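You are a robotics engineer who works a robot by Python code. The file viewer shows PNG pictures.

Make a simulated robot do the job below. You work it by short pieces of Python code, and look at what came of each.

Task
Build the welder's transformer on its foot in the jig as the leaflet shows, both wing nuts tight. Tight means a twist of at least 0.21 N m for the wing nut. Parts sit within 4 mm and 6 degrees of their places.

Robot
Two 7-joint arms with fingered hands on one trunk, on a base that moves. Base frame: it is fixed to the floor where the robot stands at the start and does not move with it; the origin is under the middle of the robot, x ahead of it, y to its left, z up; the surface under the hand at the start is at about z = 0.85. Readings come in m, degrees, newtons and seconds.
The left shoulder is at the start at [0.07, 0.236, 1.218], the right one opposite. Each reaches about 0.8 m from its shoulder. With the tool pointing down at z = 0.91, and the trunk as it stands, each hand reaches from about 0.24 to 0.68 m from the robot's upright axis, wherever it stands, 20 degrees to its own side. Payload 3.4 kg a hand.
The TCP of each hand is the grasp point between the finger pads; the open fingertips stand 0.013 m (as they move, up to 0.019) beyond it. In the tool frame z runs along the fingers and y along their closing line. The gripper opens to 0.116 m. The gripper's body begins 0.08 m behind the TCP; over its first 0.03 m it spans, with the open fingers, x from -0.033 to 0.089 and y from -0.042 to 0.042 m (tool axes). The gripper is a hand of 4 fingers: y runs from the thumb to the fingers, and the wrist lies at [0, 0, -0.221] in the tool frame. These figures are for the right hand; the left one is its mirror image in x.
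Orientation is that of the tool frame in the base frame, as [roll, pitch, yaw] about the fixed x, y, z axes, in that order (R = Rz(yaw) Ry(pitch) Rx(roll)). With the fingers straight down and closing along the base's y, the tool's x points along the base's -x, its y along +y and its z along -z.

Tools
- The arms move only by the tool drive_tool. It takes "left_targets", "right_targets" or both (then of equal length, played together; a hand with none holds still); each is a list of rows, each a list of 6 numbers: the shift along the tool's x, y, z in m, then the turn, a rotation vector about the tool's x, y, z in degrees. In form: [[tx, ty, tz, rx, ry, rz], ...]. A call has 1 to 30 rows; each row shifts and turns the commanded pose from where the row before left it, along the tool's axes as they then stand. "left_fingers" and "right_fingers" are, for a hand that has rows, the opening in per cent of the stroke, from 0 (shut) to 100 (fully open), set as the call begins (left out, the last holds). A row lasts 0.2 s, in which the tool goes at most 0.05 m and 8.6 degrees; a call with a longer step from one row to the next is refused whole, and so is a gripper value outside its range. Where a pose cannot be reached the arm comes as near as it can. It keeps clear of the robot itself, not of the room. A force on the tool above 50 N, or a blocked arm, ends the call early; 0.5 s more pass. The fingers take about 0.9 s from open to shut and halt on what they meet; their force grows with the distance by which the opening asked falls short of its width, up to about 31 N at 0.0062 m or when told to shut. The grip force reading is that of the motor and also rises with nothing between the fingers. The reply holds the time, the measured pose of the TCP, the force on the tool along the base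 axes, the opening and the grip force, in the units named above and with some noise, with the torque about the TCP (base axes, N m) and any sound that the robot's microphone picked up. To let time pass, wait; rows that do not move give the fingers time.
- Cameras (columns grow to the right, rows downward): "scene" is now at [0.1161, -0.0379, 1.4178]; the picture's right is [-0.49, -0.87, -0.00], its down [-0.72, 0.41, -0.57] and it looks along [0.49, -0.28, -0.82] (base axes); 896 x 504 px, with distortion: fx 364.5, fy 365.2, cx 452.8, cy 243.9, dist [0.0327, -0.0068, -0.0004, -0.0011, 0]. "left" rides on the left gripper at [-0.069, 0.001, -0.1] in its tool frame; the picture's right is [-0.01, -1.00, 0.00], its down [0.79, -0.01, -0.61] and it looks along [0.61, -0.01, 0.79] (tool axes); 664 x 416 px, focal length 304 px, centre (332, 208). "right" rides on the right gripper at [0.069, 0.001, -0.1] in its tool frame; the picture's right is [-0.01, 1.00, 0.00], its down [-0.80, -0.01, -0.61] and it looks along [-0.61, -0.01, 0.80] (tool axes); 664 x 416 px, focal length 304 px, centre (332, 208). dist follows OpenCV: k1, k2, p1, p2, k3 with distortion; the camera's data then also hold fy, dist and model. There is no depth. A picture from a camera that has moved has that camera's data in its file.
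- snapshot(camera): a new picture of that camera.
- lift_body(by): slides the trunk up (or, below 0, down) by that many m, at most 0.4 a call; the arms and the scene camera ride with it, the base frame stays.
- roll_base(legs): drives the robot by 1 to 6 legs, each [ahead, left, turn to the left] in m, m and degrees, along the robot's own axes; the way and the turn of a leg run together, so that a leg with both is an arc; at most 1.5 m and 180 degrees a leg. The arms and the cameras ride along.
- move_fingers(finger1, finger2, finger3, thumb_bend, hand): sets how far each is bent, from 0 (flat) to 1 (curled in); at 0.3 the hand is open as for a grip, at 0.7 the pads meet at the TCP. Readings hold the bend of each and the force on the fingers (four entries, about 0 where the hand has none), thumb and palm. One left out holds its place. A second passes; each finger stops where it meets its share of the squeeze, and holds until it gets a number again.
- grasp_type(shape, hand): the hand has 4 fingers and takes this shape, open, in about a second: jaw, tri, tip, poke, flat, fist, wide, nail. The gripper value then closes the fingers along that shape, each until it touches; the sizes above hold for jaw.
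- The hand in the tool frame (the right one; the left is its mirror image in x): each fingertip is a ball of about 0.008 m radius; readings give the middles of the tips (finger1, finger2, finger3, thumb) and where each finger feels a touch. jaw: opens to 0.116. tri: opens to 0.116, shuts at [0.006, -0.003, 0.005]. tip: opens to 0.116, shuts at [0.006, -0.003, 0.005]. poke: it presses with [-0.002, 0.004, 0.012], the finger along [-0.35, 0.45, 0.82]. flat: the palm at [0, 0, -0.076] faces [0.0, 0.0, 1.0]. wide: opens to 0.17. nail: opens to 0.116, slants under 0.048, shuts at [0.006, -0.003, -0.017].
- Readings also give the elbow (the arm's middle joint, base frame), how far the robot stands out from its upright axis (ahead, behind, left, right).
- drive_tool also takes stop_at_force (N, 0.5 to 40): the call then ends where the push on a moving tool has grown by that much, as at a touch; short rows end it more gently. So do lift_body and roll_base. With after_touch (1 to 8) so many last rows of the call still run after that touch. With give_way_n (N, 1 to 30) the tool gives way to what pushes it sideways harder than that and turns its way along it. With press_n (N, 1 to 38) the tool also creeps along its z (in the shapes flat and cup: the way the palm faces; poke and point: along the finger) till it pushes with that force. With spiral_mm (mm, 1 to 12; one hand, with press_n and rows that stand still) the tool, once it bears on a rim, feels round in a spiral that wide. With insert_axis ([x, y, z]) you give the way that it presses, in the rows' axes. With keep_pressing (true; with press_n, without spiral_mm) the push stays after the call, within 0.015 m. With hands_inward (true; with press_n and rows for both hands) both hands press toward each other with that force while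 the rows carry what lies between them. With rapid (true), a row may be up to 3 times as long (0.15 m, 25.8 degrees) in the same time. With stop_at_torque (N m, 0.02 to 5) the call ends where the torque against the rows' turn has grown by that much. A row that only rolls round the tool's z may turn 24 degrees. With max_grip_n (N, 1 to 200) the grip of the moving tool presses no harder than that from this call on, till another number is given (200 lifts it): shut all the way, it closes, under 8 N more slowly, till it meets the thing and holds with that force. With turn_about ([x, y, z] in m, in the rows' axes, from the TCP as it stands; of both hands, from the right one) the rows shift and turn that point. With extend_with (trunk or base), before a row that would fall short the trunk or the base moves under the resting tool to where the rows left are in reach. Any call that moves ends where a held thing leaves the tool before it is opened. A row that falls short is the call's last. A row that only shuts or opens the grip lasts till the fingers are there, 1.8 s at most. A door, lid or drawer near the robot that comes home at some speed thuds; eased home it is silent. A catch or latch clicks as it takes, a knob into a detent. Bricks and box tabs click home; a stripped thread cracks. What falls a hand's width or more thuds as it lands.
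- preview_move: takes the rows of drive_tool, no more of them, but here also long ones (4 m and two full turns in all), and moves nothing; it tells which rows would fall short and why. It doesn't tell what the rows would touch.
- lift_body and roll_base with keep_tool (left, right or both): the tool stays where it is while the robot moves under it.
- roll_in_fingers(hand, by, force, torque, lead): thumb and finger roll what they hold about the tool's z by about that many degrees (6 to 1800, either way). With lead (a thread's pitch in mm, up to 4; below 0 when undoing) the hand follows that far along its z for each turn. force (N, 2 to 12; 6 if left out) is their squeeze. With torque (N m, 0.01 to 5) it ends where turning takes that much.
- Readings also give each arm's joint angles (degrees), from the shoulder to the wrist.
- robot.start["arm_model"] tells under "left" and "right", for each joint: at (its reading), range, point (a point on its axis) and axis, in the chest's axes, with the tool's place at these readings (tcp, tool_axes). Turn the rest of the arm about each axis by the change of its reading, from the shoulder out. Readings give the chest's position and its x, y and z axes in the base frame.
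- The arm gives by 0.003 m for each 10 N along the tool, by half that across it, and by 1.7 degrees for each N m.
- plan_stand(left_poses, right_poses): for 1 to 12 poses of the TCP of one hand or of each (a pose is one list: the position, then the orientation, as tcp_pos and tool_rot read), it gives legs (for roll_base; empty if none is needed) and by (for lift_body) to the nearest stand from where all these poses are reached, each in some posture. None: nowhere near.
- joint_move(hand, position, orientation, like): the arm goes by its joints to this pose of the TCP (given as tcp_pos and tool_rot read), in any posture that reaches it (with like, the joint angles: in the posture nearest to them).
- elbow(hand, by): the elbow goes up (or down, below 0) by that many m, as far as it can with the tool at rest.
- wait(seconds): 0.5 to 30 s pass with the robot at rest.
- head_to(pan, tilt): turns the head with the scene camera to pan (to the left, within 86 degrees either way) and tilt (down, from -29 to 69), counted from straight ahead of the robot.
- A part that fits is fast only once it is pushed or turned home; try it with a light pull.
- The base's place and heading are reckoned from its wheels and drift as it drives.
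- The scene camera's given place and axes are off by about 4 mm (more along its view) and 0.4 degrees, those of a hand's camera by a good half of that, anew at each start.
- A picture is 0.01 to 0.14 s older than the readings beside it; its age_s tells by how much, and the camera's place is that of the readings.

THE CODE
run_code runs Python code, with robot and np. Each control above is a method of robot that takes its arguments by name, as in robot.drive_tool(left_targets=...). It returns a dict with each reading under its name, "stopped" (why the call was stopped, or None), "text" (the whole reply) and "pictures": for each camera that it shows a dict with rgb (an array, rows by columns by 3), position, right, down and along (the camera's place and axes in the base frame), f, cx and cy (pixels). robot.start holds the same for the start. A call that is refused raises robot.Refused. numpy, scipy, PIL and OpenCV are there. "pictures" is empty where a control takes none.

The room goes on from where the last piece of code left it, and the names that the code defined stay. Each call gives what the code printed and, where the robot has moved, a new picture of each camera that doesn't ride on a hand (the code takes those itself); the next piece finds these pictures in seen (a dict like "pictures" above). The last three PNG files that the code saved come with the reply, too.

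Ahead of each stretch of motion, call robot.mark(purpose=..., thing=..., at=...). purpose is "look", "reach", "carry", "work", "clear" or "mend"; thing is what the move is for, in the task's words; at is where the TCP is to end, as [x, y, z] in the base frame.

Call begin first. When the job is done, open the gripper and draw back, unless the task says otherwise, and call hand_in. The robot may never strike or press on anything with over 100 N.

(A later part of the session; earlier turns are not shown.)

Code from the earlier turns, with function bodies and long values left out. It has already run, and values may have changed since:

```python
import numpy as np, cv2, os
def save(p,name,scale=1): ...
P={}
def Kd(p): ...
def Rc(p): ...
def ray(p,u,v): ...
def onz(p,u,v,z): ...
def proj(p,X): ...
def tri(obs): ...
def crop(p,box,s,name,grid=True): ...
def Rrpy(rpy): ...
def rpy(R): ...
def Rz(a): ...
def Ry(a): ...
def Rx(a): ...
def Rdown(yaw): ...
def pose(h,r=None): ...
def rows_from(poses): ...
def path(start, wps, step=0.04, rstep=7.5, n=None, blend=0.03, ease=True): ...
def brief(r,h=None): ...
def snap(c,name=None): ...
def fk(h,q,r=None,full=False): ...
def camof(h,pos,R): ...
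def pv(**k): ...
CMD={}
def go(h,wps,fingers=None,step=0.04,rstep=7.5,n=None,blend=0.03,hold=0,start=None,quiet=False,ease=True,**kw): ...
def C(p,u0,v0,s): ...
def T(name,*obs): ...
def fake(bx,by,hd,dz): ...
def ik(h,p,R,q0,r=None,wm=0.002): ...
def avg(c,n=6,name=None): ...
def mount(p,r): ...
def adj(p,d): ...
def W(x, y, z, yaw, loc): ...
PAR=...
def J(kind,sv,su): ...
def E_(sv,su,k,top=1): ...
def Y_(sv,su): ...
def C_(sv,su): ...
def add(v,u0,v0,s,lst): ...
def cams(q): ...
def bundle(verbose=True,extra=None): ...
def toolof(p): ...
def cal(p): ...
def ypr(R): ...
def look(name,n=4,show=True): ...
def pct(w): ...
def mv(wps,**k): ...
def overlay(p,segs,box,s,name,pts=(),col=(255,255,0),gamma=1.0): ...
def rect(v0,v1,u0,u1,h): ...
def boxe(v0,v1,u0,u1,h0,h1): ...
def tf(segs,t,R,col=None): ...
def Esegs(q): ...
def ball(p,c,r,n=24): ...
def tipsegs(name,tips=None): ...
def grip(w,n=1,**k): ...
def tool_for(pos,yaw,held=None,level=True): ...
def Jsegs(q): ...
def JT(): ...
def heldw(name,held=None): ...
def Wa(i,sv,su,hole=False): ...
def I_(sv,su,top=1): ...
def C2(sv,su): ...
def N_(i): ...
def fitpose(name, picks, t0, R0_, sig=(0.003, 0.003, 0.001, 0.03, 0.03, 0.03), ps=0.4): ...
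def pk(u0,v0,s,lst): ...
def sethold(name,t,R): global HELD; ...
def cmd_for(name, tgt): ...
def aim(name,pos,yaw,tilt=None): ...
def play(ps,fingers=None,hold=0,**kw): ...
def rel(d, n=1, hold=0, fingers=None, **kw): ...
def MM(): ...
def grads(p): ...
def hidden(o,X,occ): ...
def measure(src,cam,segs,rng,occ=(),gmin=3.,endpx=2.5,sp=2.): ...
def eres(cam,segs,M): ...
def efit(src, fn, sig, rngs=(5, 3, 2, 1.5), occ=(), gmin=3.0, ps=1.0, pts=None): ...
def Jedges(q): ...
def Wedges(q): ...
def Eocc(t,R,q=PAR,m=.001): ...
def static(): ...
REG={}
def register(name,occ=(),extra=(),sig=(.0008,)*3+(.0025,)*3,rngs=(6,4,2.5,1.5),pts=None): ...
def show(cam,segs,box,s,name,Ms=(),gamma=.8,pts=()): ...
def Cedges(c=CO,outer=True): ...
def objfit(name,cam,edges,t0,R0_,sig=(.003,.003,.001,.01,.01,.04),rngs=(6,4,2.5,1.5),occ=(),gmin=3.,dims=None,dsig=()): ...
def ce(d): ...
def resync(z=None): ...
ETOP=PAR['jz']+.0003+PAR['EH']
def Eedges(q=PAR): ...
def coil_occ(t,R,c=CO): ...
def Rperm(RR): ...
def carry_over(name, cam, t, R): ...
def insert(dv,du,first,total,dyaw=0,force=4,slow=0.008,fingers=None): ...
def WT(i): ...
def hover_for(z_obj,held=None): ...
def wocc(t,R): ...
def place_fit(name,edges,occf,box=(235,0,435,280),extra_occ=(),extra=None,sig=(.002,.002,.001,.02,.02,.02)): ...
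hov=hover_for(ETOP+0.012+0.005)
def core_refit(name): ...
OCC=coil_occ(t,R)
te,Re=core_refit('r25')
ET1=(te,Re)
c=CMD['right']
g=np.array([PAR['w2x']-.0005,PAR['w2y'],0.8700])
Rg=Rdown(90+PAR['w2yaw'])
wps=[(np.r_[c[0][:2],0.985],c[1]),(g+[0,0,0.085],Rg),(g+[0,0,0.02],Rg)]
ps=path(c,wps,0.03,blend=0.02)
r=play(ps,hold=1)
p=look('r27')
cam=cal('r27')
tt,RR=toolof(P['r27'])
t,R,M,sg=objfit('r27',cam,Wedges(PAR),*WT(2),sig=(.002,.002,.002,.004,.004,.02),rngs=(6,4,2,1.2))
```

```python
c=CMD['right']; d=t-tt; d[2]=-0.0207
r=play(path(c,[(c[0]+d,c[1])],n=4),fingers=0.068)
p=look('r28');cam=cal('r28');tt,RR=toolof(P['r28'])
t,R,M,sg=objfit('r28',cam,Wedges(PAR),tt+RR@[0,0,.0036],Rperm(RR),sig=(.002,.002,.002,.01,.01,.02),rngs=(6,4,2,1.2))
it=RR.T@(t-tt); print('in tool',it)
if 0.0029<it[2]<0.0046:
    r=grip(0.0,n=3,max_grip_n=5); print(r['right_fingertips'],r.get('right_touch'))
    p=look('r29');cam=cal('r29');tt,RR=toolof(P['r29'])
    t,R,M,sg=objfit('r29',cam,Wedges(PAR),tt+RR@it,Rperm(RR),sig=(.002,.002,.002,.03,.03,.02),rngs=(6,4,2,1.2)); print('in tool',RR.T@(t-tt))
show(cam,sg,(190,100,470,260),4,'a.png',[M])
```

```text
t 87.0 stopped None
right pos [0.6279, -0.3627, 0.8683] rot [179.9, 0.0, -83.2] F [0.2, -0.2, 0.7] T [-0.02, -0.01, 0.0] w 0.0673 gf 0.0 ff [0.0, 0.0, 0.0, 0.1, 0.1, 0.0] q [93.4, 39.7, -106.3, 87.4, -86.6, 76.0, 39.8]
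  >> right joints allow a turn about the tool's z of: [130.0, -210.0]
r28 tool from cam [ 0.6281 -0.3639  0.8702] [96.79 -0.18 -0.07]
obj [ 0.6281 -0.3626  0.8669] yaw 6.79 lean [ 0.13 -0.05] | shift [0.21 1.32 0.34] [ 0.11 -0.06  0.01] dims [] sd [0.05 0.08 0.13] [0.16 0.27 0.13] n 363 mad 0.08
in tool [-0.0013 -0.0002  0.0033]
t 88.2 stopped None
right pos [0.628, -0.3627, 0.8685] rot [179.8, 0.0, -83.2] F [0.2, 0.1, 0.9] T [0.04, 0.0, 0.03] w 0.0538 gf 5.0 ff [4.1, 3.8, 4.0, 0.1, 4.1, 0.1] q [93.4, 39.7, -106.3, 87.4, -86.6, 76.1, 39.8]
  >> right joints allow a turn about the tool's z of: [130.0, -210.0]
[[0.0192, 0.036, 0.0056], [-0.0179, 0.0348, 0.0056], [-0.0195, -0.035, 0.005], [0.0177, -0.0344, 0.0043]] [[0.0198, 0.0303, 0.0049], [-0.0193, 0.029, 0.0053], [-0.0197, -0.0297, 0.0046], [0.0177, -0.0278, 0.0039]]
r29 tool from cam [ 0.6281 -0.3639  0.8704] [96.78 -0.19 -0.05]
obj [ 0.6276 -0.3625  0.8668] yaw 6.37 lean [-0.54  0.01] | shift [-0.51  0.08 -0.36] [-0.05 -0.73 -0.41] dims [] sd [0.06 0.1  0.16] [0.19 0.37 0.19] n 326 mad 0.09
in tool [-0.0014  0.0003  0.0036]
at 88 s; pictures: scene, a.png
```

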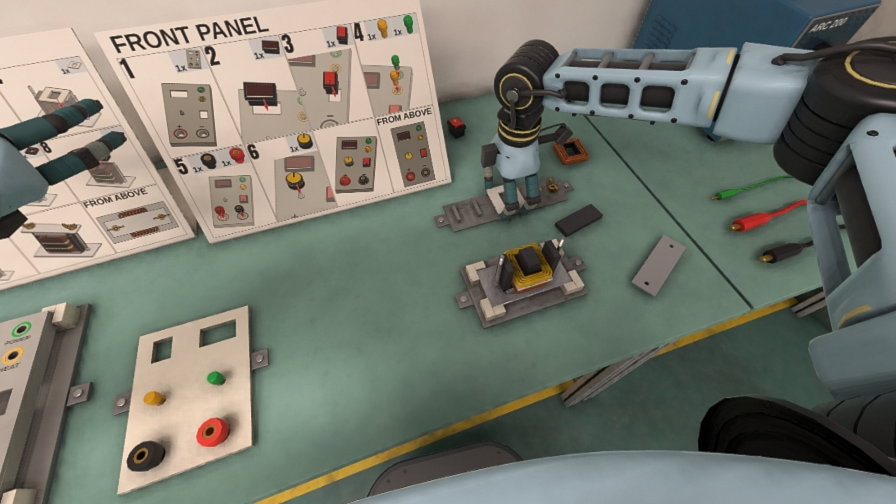

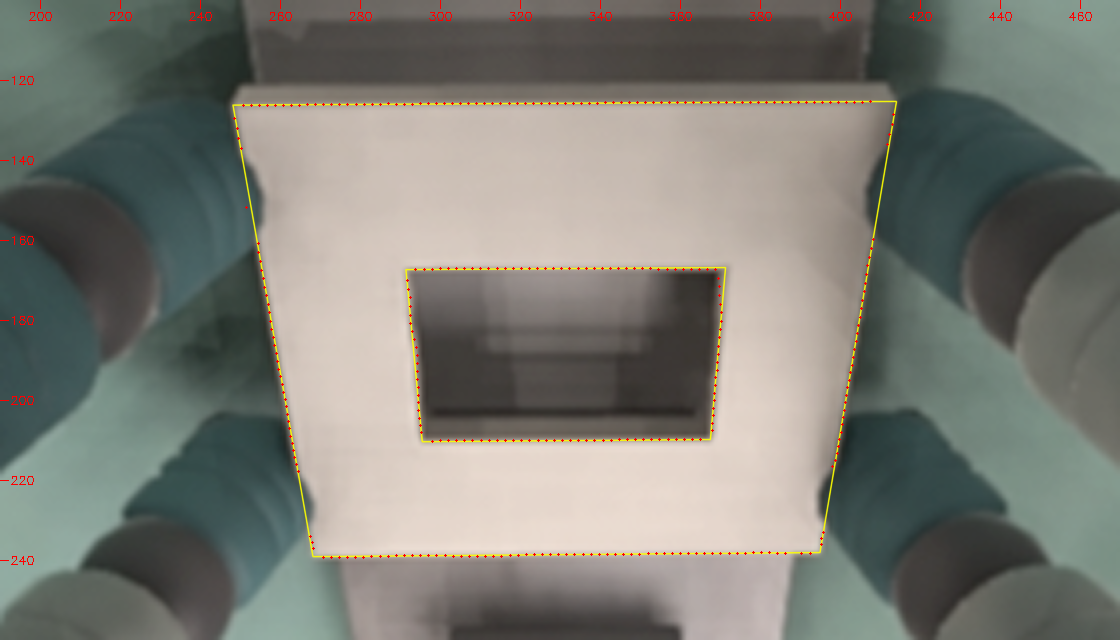

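```python
sethold('r29',t,R); TRAY=[]
BIAS=np.array([0.0012,-0.0005,0.0])
hov=hover_for(ETOP+0.004+0.005); c=CMD['right']
wps=[(c[0]+[0,0,0.04],c[1]),(np.array([0.585,-0.355,0.982]),c[1]),(hov[0]+[0,0,0.042],hov[1]),hov]
ps=path(c,wps,0.025,blend=0.018)
print(hov[0],pv(right_targets=rows_from(ps)))
robot.mark(purpose="carry",thing="washer",at=list(map(float,[hov[0][0],hov[0][1],0.917])))
r=play(ps,hold=2)
p=look('r30')
t,R,off=place_fit('r30',Wedges(PAR),wocc)
OCC=wocc(t,R); te,Re=core_refit('r30'); print('off to refit core',(Re.T@(t-te)).round(4))
```

```text
[ 0.4679 -0.3422  0.942 ] every row is in reach
t 91.3 stopped None
right pos [0.4678, -0.3428, 0.942] rot [-179.9, 0.0, -83.1] F [-0.4, -0.4, 0.4] T [0.07, 0.0, 0.03] w 0.0534 gf 4.9 ff [3.9, 3.9, 3.9, 0.0, 4.2, 0.2] q [105.1, 57.1, -104.2, 129.8, -84.8, 83.6, 64.2]
  >> right joints allow a turn about the tool's z of: [110.0, -230.0]
r30 tool from cam [ 0.4689 -0.3433  0.9419] [96.8   0.08 -0.04]
r30 reg mm [ 0.52 -0.26 -0.06] deg [-0.18 -0.01  0.04] n 136 mad 0.19
obj [ 0.4689 -0.3416  0.9382] yaw 6.41 lean [-0.77 -0.34] | shift [-0.03  0.26 -0.27] [ 0.17 -0.01  0.06] dims [] sd [0.07 0.13 0.2 ] [0.22 0.37 0.21] n 314 mad 0.15
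thing - core [ 0.0002 -0.0004  0.0666] z 0.9382
obj [ 0.4686 -0.3413  0.8716] yaw 6.58 lean [-0.01  0.03] | shift [-0.07  0.03 -0.01] [-0.01 -0.    0.05] dims [] sd [0.19 0.11 0.16] [0.05 0.06 0.28] n 91 mad 0.15
off to refit core [ 0.0003 -0.0004  0.0666]
at 91 s; pictures: scene, b.png
```

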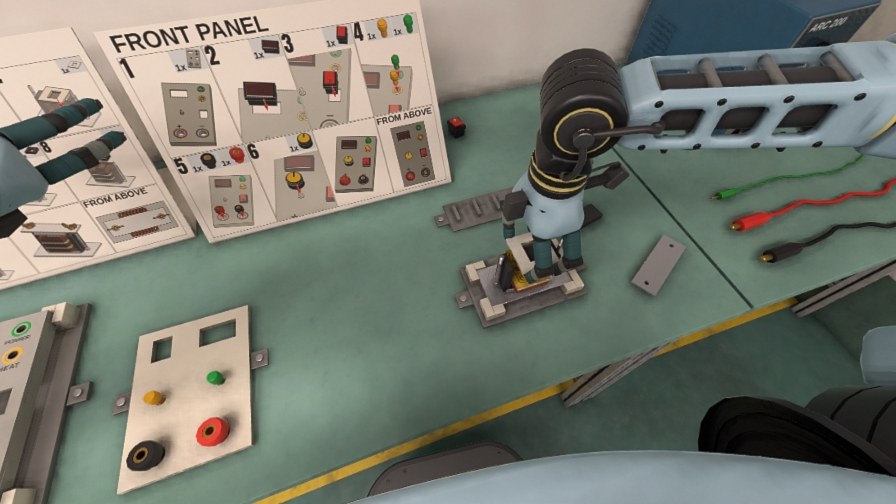

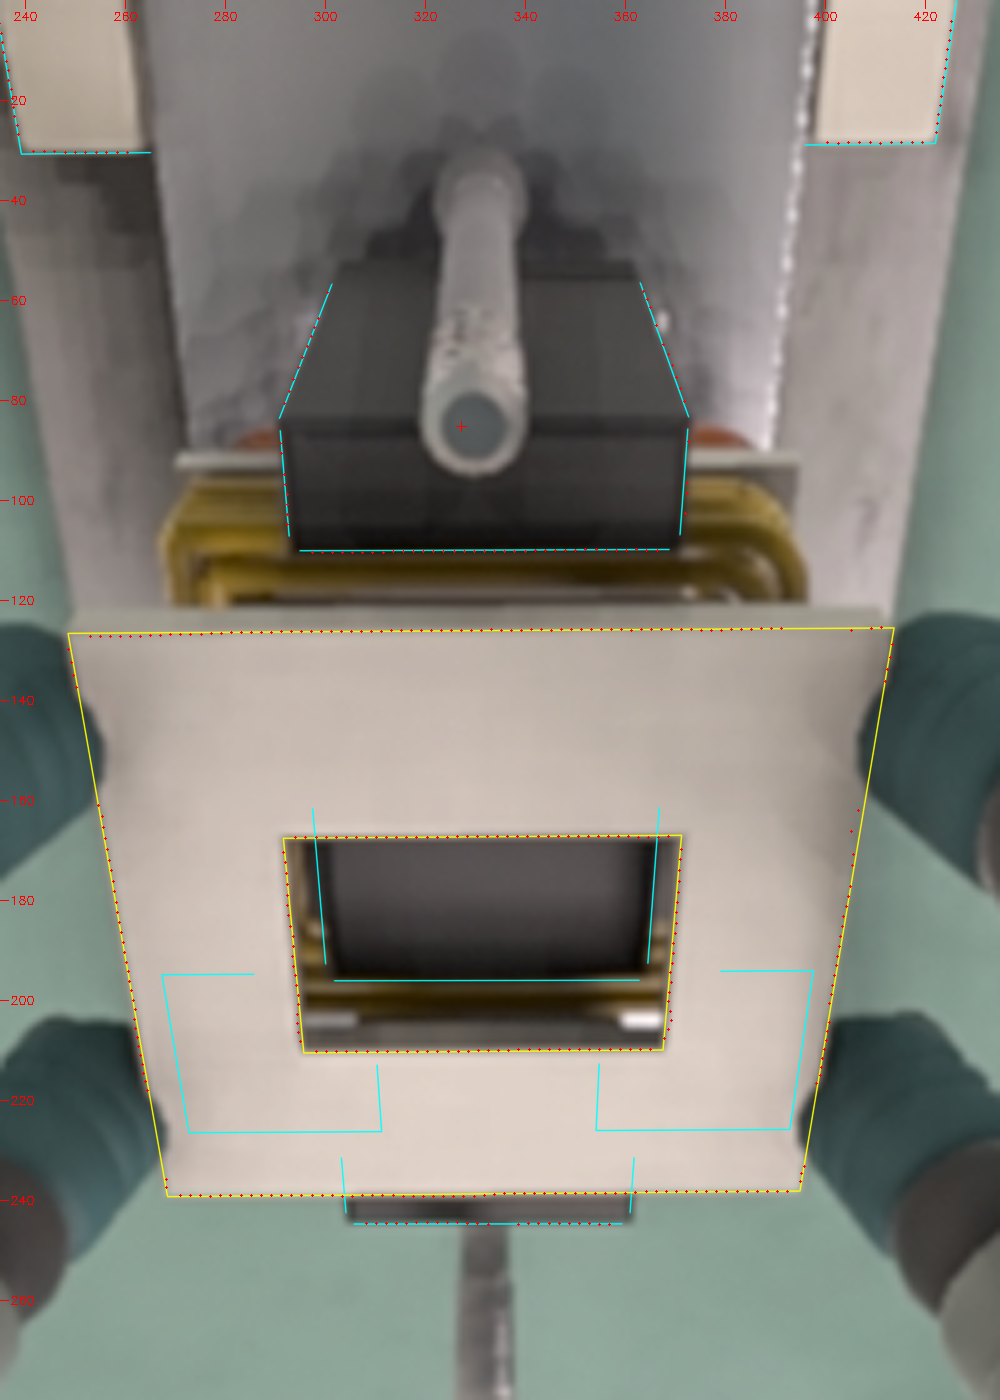

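```python
r=insert(-.0003,.0003,.002,.0275,dyaw=.15,force=2.5)
p=look('r31'); save(p,'a.png',2); print(r.get('right_touch'))
```

```text
t 94.4 stopped stopped in row 12 (right hand): the force on the tool changed by as much as was asked; the commanded pose now lies on the row's line, as far along as the tool got
right pos [0.4679, -0.3416, 0.9178] rot [179.9, 0.0, -82.7] F [0.4, 0.8, -0.5] T [-0.03, 0.01, -0.05] w 0.0532 gf 5.3 ff [3.9, 3.8, 4.1, 0.1, 4.1, 0.0] q [102.0, 56.7, -106.1, 129.8, -88.9, 81.1, 64.5]
  >> right joints allow a turn about the tool's z of: [100.0, -230.0]
  >> stopped in row 12 (right hand): the force on the tool changed by as much as was asked; the commanded pose now lies on the row's line, as far along as the tool got
r31 tool from cam [ 0.4671 -0.3429  0.9169] [97.34 -0.09 -0.06]
[[0.0191, 0.0294, 0.0048], [-0.0194, 0.0293, 0.0049], [-0.0189, -0.0292, 0.0048], [0.0184, -0.0289, 0.004]]
at 94 s; pictures: scene, a.png
```

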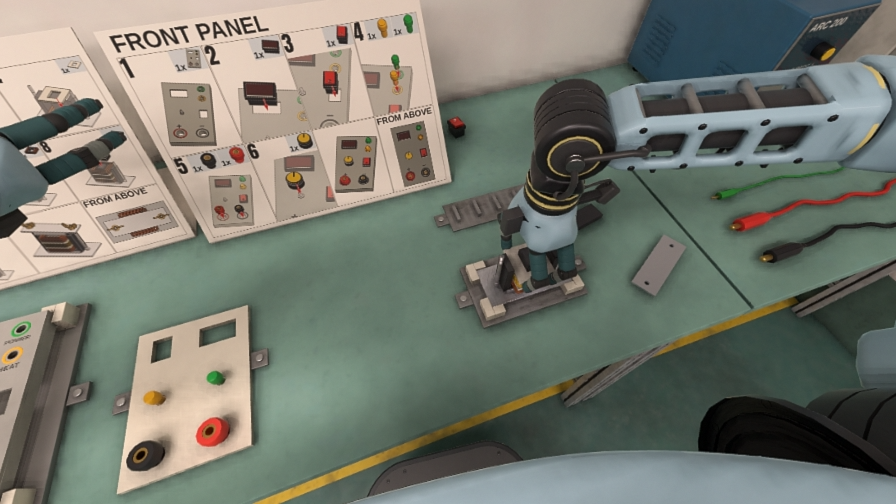

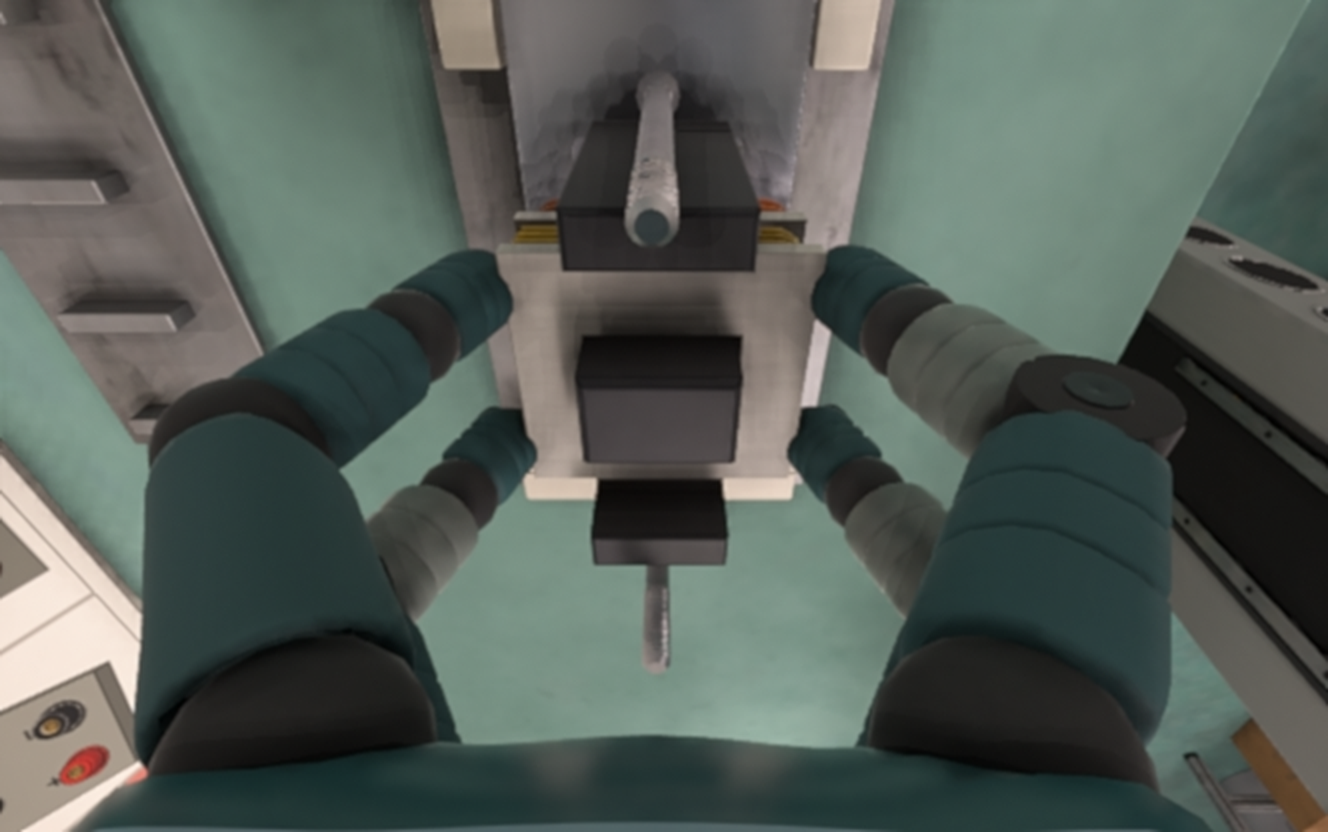

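```python
cs=cal('s2'); print('welder corners',onz(cs,714,139,.85),onz(cs,634,70,.85))
robot.mark(purpose="clear",thing="washer",at=[0.468,-0.342,0.98])
r=grip(0.076)
c=CMD['right']
g=np.array([PAR['c2x'],PAR['c2y'],0.864]);Rg=Rdown(90+PAR['c2yaw'])
wps=[(np.r_[c[0][:2],0.988],c[1]),(np.array([0.56,-0.40,0.982]),Rdown(94)),(g+[0,0,0.06],Rg),(g+[0,0,0.026],Rg)]
ps=path(c,wps,0.035,blend=0.022)
res=pv(right_targets=rows_from(ps+[(g,Rg)])); print(res,[x[0].round(3).tolist() for x in ps[:6]])
if res.startswith('every'):
    robot.mark(purpose="reach",thing="copper coil",at=list(map(float,g)))
    r=play(ps,hold=1)
    p=look('r32'); cam=cal('r32');tt,RR=toolof(P['r32'])
    t,R,M,sg=objfit('r32',cam,Cedges(outer=False),np.array([PAR['c2x'],PAR['c2y'],PAR['yz']]),Rz(PAR['c2yaw']),rngs=(5,3,2,1.5))
    show(cam,sg,(0,0,664,416),2,'a.png',[M],gamma=1);print('in tool',RR.T@(t-tt))
```

```text
welder corners [ 0.6969 -0.8233  0.85  ] [ 0.9593 -0.7852  0.85  ]
t 95.6 stopped None
right pos [0.4678, -0.3418, 0.918] rot [179.9, 0.0, -82.7] F [0.3, 0.1, -0.2] T [0.03, 0.01, 0.0] w 0.0751 gf 0.0 ff [0.0, 0.1, 0.0, 0.0, 0.0, 0.0] q [102.0, 56.8, -106.1, 129.9, -88.9, 81.1, 64.5]
  >> right joints allow a turn about the tool's z of: [100.0, -230.0]
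every row is in reach [[0.468, -0.342, 0.918], [0.468, -0.342, 0.933], [0.468, -0.342, 0.962], [0.476, -0.347, 0.985], [0.503, -0.364, 0.986], [0.532, -0.382, 0.984]]
t 99.3 stopped None
right pos [0.7271, -0.5245, 0.8897] rot [180.0, 0.1, -90.2] F [0.0, -0.1, 0.5] T [0.01, -0.02, 0.0] w 0.0749 gf 0.0 ff [0.0, 0.0, 0.1, 0.0, 0.0, 0.0] q [88.7, 32.0, -100.4, 38.3, -81.9, 82.1, 5.8]
  >> right joints allow a turn about the tool's z of: [160.0, -170.0]
r32 tool from cam [ 0.7268 -0.5248  0.8882] [89.77 -0.01  0.11]
obj [ 0.7245 -0.5257  0.8622] yaw 1.35 lean [-0.07  0.4 ] | shift [0.35 0.08 0.04] [-0.4  -0.06  1.8 ] dims [] sd [0.07 0.21 0.39] [0.4  0.51 0.34] n 206 mad 0.15
in tool [0.001  0.0023 0.0261]
at 99 s; pictures: scene, a.png
```

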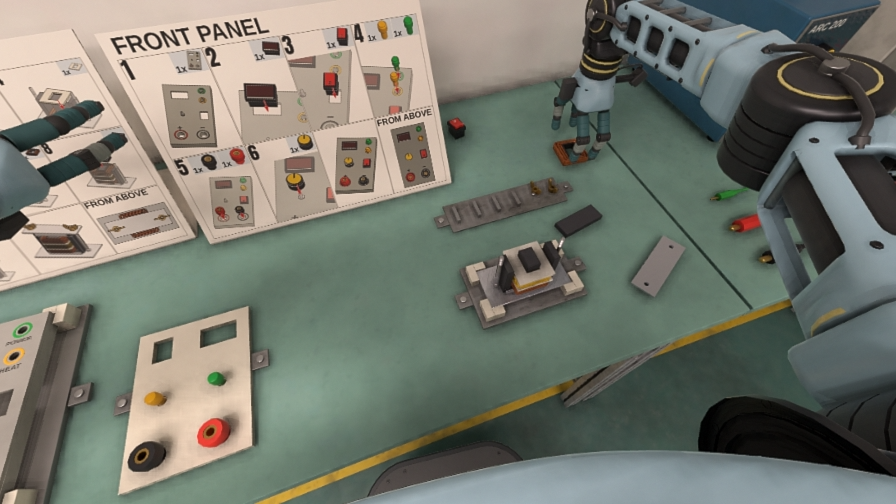

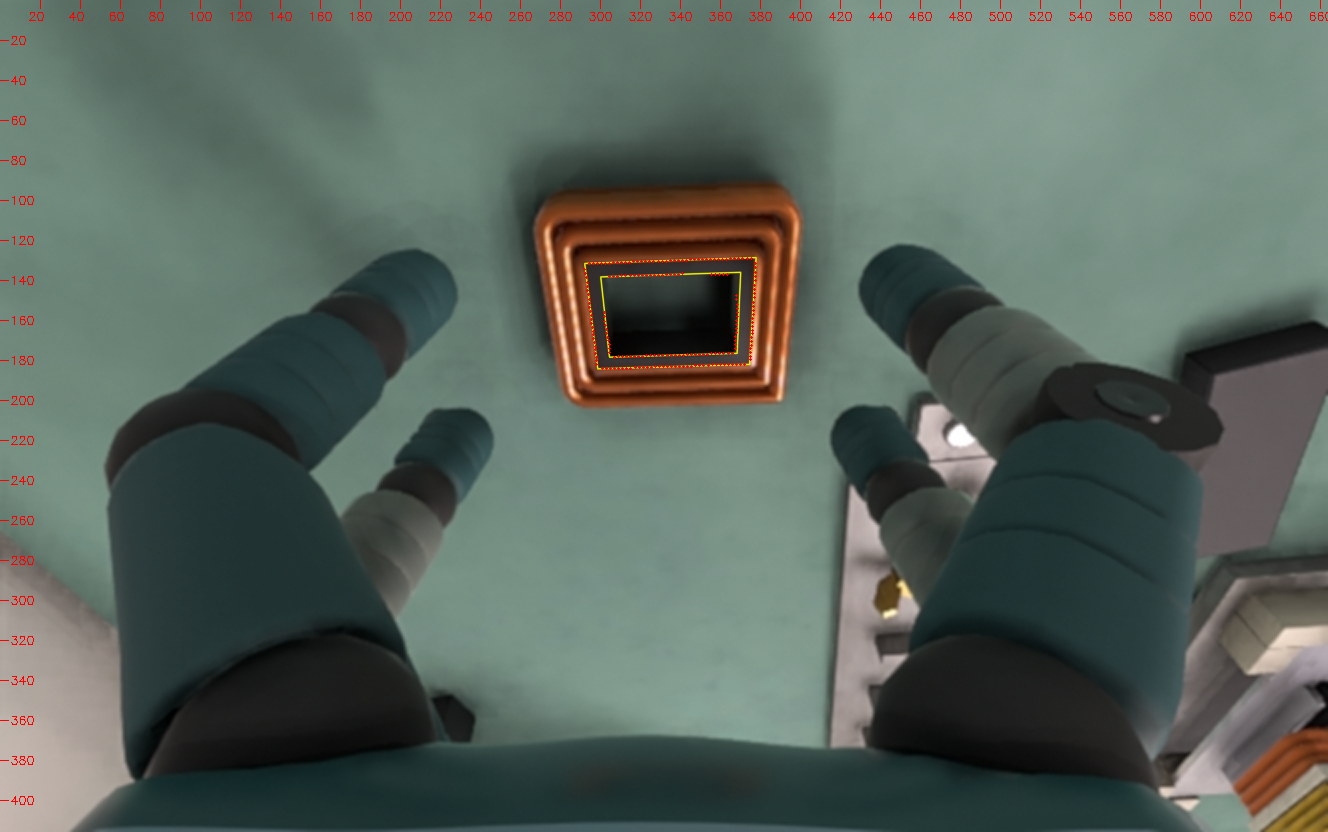

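```python
c=CMD['right']; d=t-tt; d[2]=-0.0250
r=play(path(c,[(c[0]+d,Rz(1.6)@c[1])],n=5),fingers=0.070)
r=grip(0.0,n=5,max_grip_n=14)
p=look('r33'); print(r['right_fingertips'],r.get('right_touch'))
cam=cal('r33');tt,RR=toolof(P['r33'])
t,R,M,sg=objfit('r33',cam,Cedges(outer=False),tt+RR@[0,0,.0008],Rperm(RR),rngs=(5,3,2,1.5))
show(cam,sg,(210,100,450,260),4,'a.png',[M]); print('in tool',RR.T@(t-tt))
```

```text
t 100.8 stopped None
right pos [0.722, -0.5269, 0.865] rot [-179.8, -0.1, -88.7] F [0.3, -0.5, 0.6] T [-0.01, 0.01, 0.02] w 0.0685 gf 0.0 ff [0.0, 0.0, 0.1, 0.0, 0.0, 0.0] q [86.3, 32.8, -100.6, 39.6, -82.3, 79.2, 4.8]
  >> right joints allow a turn about the tool's z of: [170.0, -170.0]
t 102.4 stopped None
right pos [0.7217, -0.5255, 0.8629] rot [-179.9, 0.0, -88.7] F [-0.2, -1.0, 0.0] T [0.03, 0.05, 0.03] w 0.0528 gf 14.4 ff [12.2, 13.3, 12.7, 0.1, 12.0, 0.1] q [86.2, 32.9, -100.6, 39.9, -82.3, 79.2, 5.0]
  >> right joints allow a turn about the tool's z of: [170.0, -170.0]
r33 tool from cam [ 0.7222 -0.5261  0.8629] [91.32  0.21 -0.09]
[[0.0192, 0.0337, 0.0044], [-0.0184, 0.0338, 0.0047], [-0.0189, -0.0351, 0.0039], [0.0178, -0.034, 0.0044]] [[0.0181, 0.0291, 0.0047], [-0.0194, 0.0287, 0.0052], [-0.019, -0.0298, 0.0034], [0.0187, -0.0294, 0.0038]]
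obj [ 0.7228 -0.526   0.8627] yaw 1.1 lean [-0.13  0.61] | shift [0.57 0.08 0.62] [-0.53  0.09 -0.22] dims [] sd [0.07 0.2  0.3 ] [0.32 0.46 0.33] n 242 mad 0.09
in tool [-0.0001 -0.0006  0.0002]
at 102 s; pictures: scene, a.png
```

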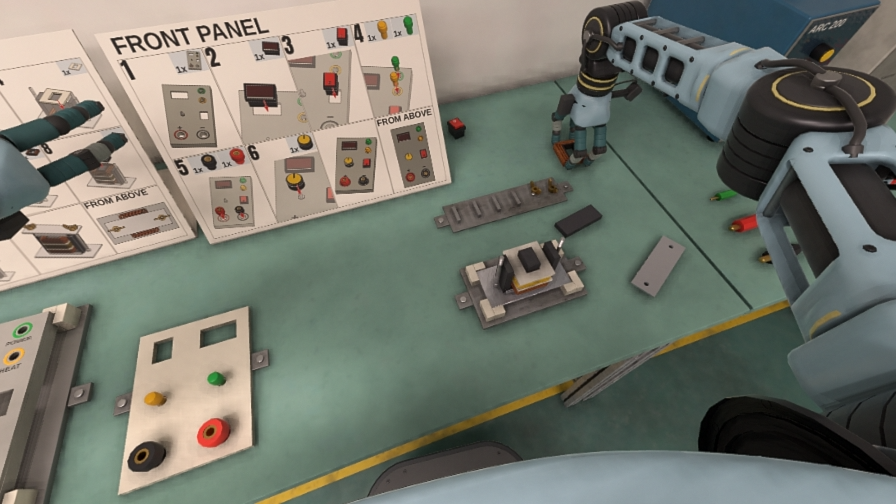

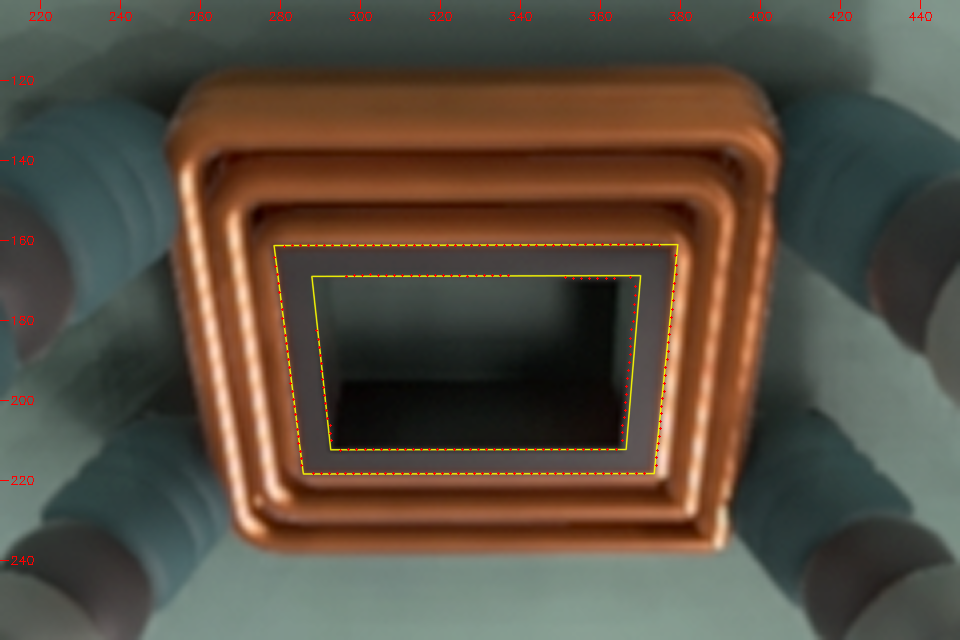

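```python
sethold('r33',t,R)
BIAS=np.array([0.0010,-0.0007,0.0])
hov=hover_for(ETOP+0.012+0.005); c=CMD['right']
wps=[(c[0]+[-0.003,0,0.055],c[1]),(np.array([0.58,-0.41,0.985]),Rdown(94)),(hov[0]+[0,0,0.042],hov[1]),hov]
ps=path(c,wps,0.033,blend=0.02)
print(hov[0],pv(right_targets=rows_from(ps)))
robot.mark(purpose="carry",thing="copper coil",at=list(map(float,[hov[0][0],hov[0][1],0.926])))
r=play(ps,hold=2)
p=look('r34')
t,R,off=place_fit('r34',Cedges(outer=False),coil_occ)
OCC=coil_occ(t,R); te,Re=core_refit('r34'); print('off to refit core',(Re.T@(t-te)).round(4))
```

```text
[ 0.4671 -0.3407  0.9465] every row is in reach
t 105.9 stopped None
right pos [0.4682, -0.342, 0.947] rot [-179.8, 0.0, -83.2] F [-0.4, 0.0, -1.9] T [-0.04, 0.0, -0.01] w 0.0529 gf 13.7 ff [11.9, 12.4, 12.3, 0.0, 12.0, 0.0] q [104.1, 57.2, -102.9, 130.2, -85.1, 84.2, 64.9]
  >> right joints allow a turn about the tool's z of: [110.0, -230.0]
r34 tool from cam [ 0.4666 -0.3413  0.9453] [96.78  0.12  0.04]
r34 reg mm [ 0.96 -0.58 -0.92] deg [-0.1  -0.06 -0.01] n 101 mad 0.22
obj [ 0.4683 -0.3413  0.944 ] yaw 6.55 lean [-0.16  0.74] | shift [ 0.08  0.3  -0.33] [-0.35  0.01  0.01] dims [] sd [0.06 0.19 0.28] [0.35 0.57 0.35] n 248 mad 0.1
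thing - core [-0.0004  0.      0.0724] z 0.944
obj [ 0.4687 -0.3413  0.8716] yaw 6.52 lean [-0.01  0.02] | shift [-0.01  0.04  0.04] [-0.01 -0.   -0.01] dims [] sd [0.2  0.11 0.19] [0.06 0.06 0.3 ] n 59 mad 0.08
off to refit core [-0.0004 -0.      0.0724]
at 106 s; pictures: scene, b.png
```

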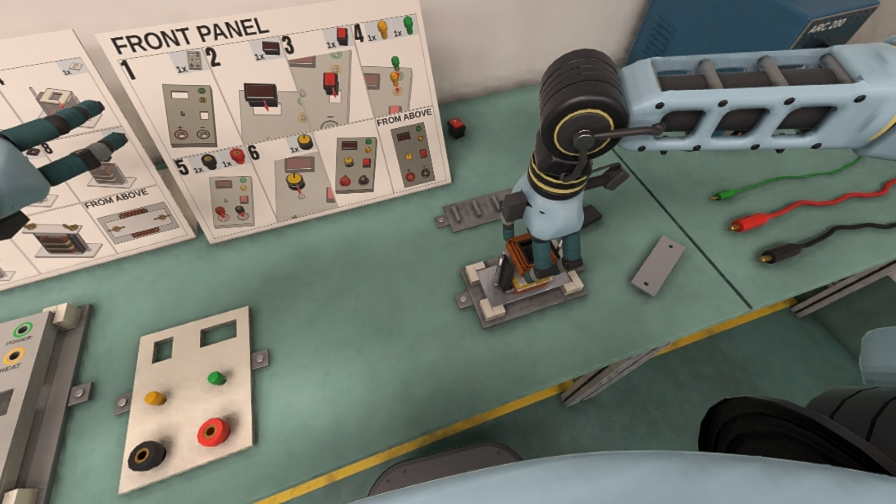

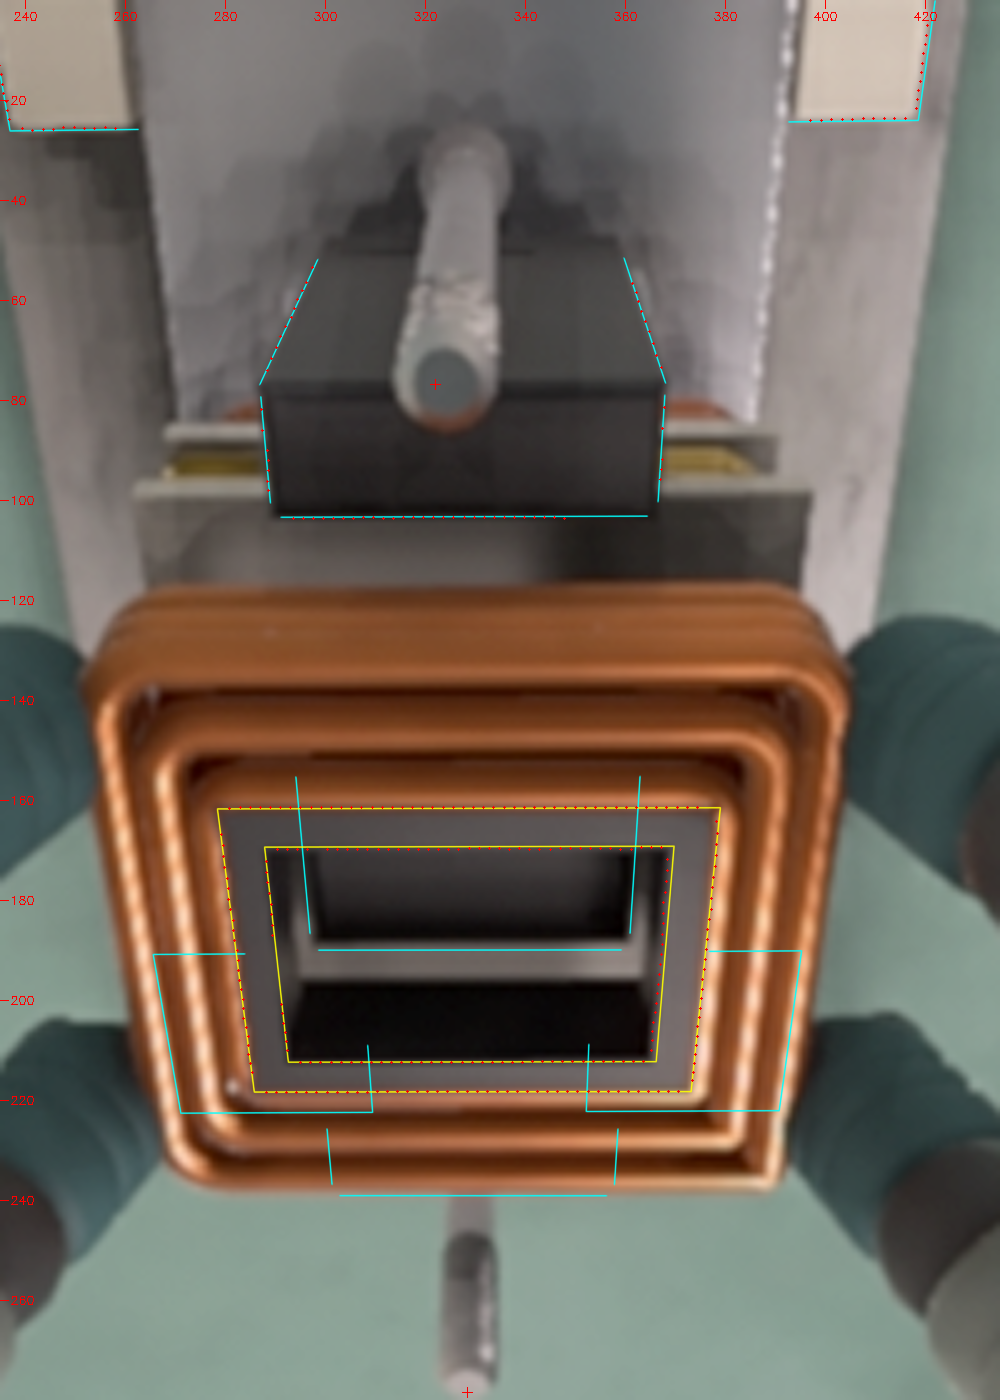

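```python
r=insert(.0003,.0001,.001,.0235,force=4)
p=look('r35'); save(p,'a.png',2); print(r.get('right_touch'))
```

```text
t 108.4 stopped stopped in row 10 (right hand): the force on the tool changed by as much as was asked; the commanded pose now lies on the row's line, as far along as the tool got
right pos [0.4675, -0.341, 0.9295] rot [-179.9, 0.1, -83.2] F [-0.2, 1.0, -0.3] T [-0.01, 0.0, -0.03] w 0.0529 gf 14.0 ff [12.6, 13.0, 13.2, 0.0, 12.6, 0.0] q [102.0, 57.0, -104.1, 130.1, -87.8, 82.6, 65.1]
  >> right joints allow a turn about the tool's z of: [100.0, -230.0]
  >> stopped in row 10 (right hand): the force on the tool changed by as much as was asked; the commanded pose now lies on the row's line, as far along as the tool got
r35 tool from cam [ 0.4681 -0.3416  0.9287] [96.75  0.17 -0.02]
[[0.0192, 0.0282, 0.0039], [-0.0187, 0.0281, 0.0053], [-0.0191, -0.0301, 0.0038], [0.0178, -0.0297, 0.0041]]
at 108 s; pictures: scene, a.png
```

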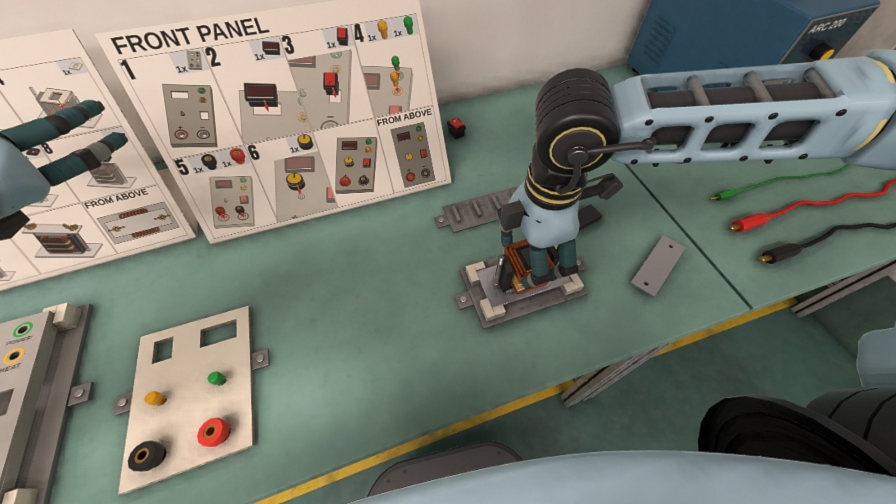

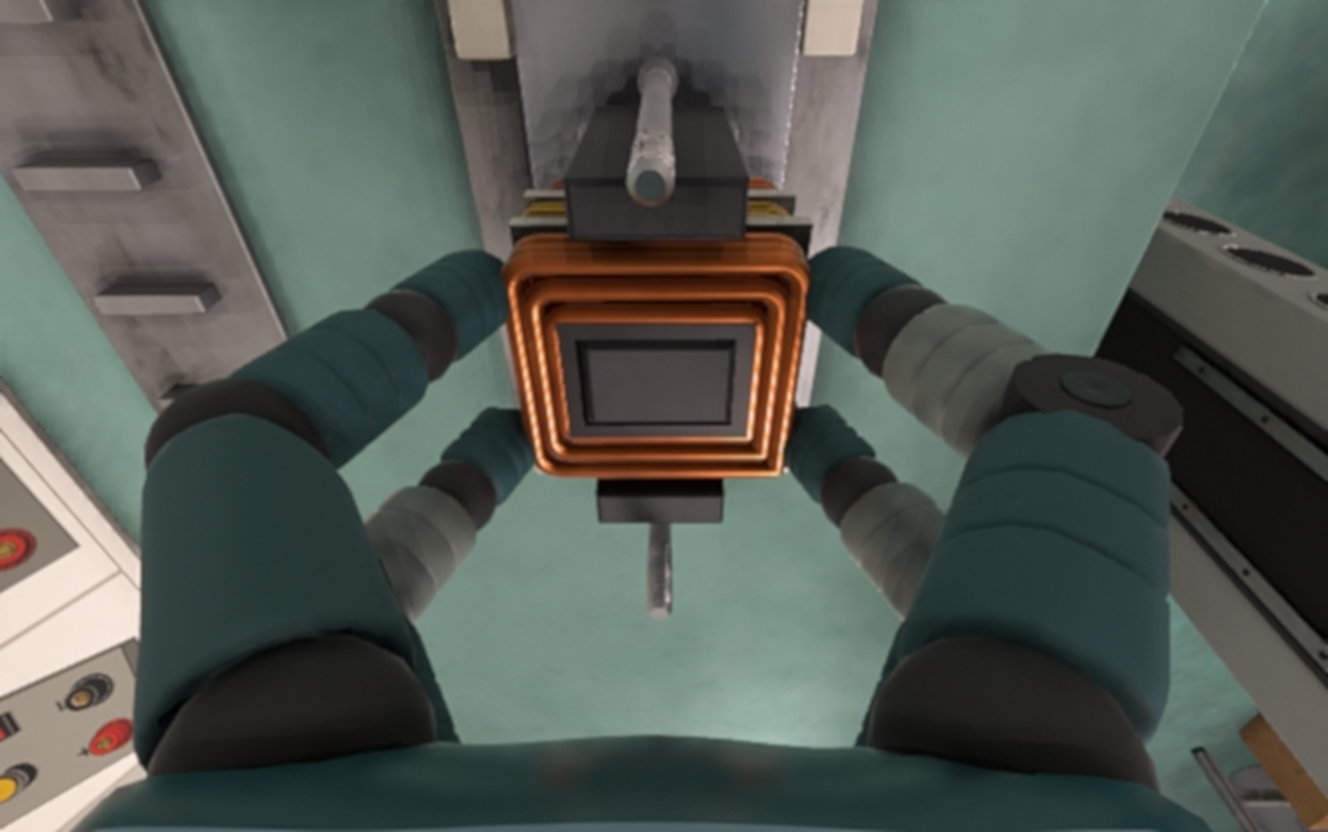

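```python
r=rel([0,0,-0.0006],fingers=0.070,hold=1)
robot.mark(purpose="clear",thing="copper coil",at=[0.468,-0.341,0.98])
c=CMD['right']
r=play(path(c,[(np.r_[c[0][:2],0.978],c[1])],0.025))
p=look('r36'); save(p,'a.png',2)
crop(P['r2'],(280,55,405,165),10,'b.png')
crop(P['s2'],(620,225,700,305),12,'c.png')
```

```text
t 109.9 stopped None
right pos [0.4677, -0.3416, 0.9295] rot [-179.8, 0.0, -83.2] F [1.0, 0.1, 0.3] T [-0.02, 0.0, -0.01] w 0.0707 gf 0.1 ff [0.0, 0.0, 0.0, 0.1, 0.0, 0.1] q [101.9, 56.8, -104.2, 130.1, -88.0, 82.5, 65.2]
  >> right joints allow a turn about the tool's z of: [100.0, -230.0]
t 111.2 stopped None
right pos [0.467, -0.3418, 0.978] rot [-179.8, 0.0, -83.2] F [-0.5, -0.4, 0.4] T [-0.04, -0.04, -0.01] w 0.071 gf 0.0 ff [0.1, 0.1, 0.0, 0.1, 0.0, 0.0] q [106.4, 57.3, -98.8, 129.5, -80.2, 88.2, 64.3]
  >> right joints allow a turn about the tool's z of: [110.0, -230.0]
r36 tool from cam [ 0.467  -0.3418  0.9784] [96.81  0.17 -0.03]
at 111 s; pictures: scene, a.png, b.png, c.png
```

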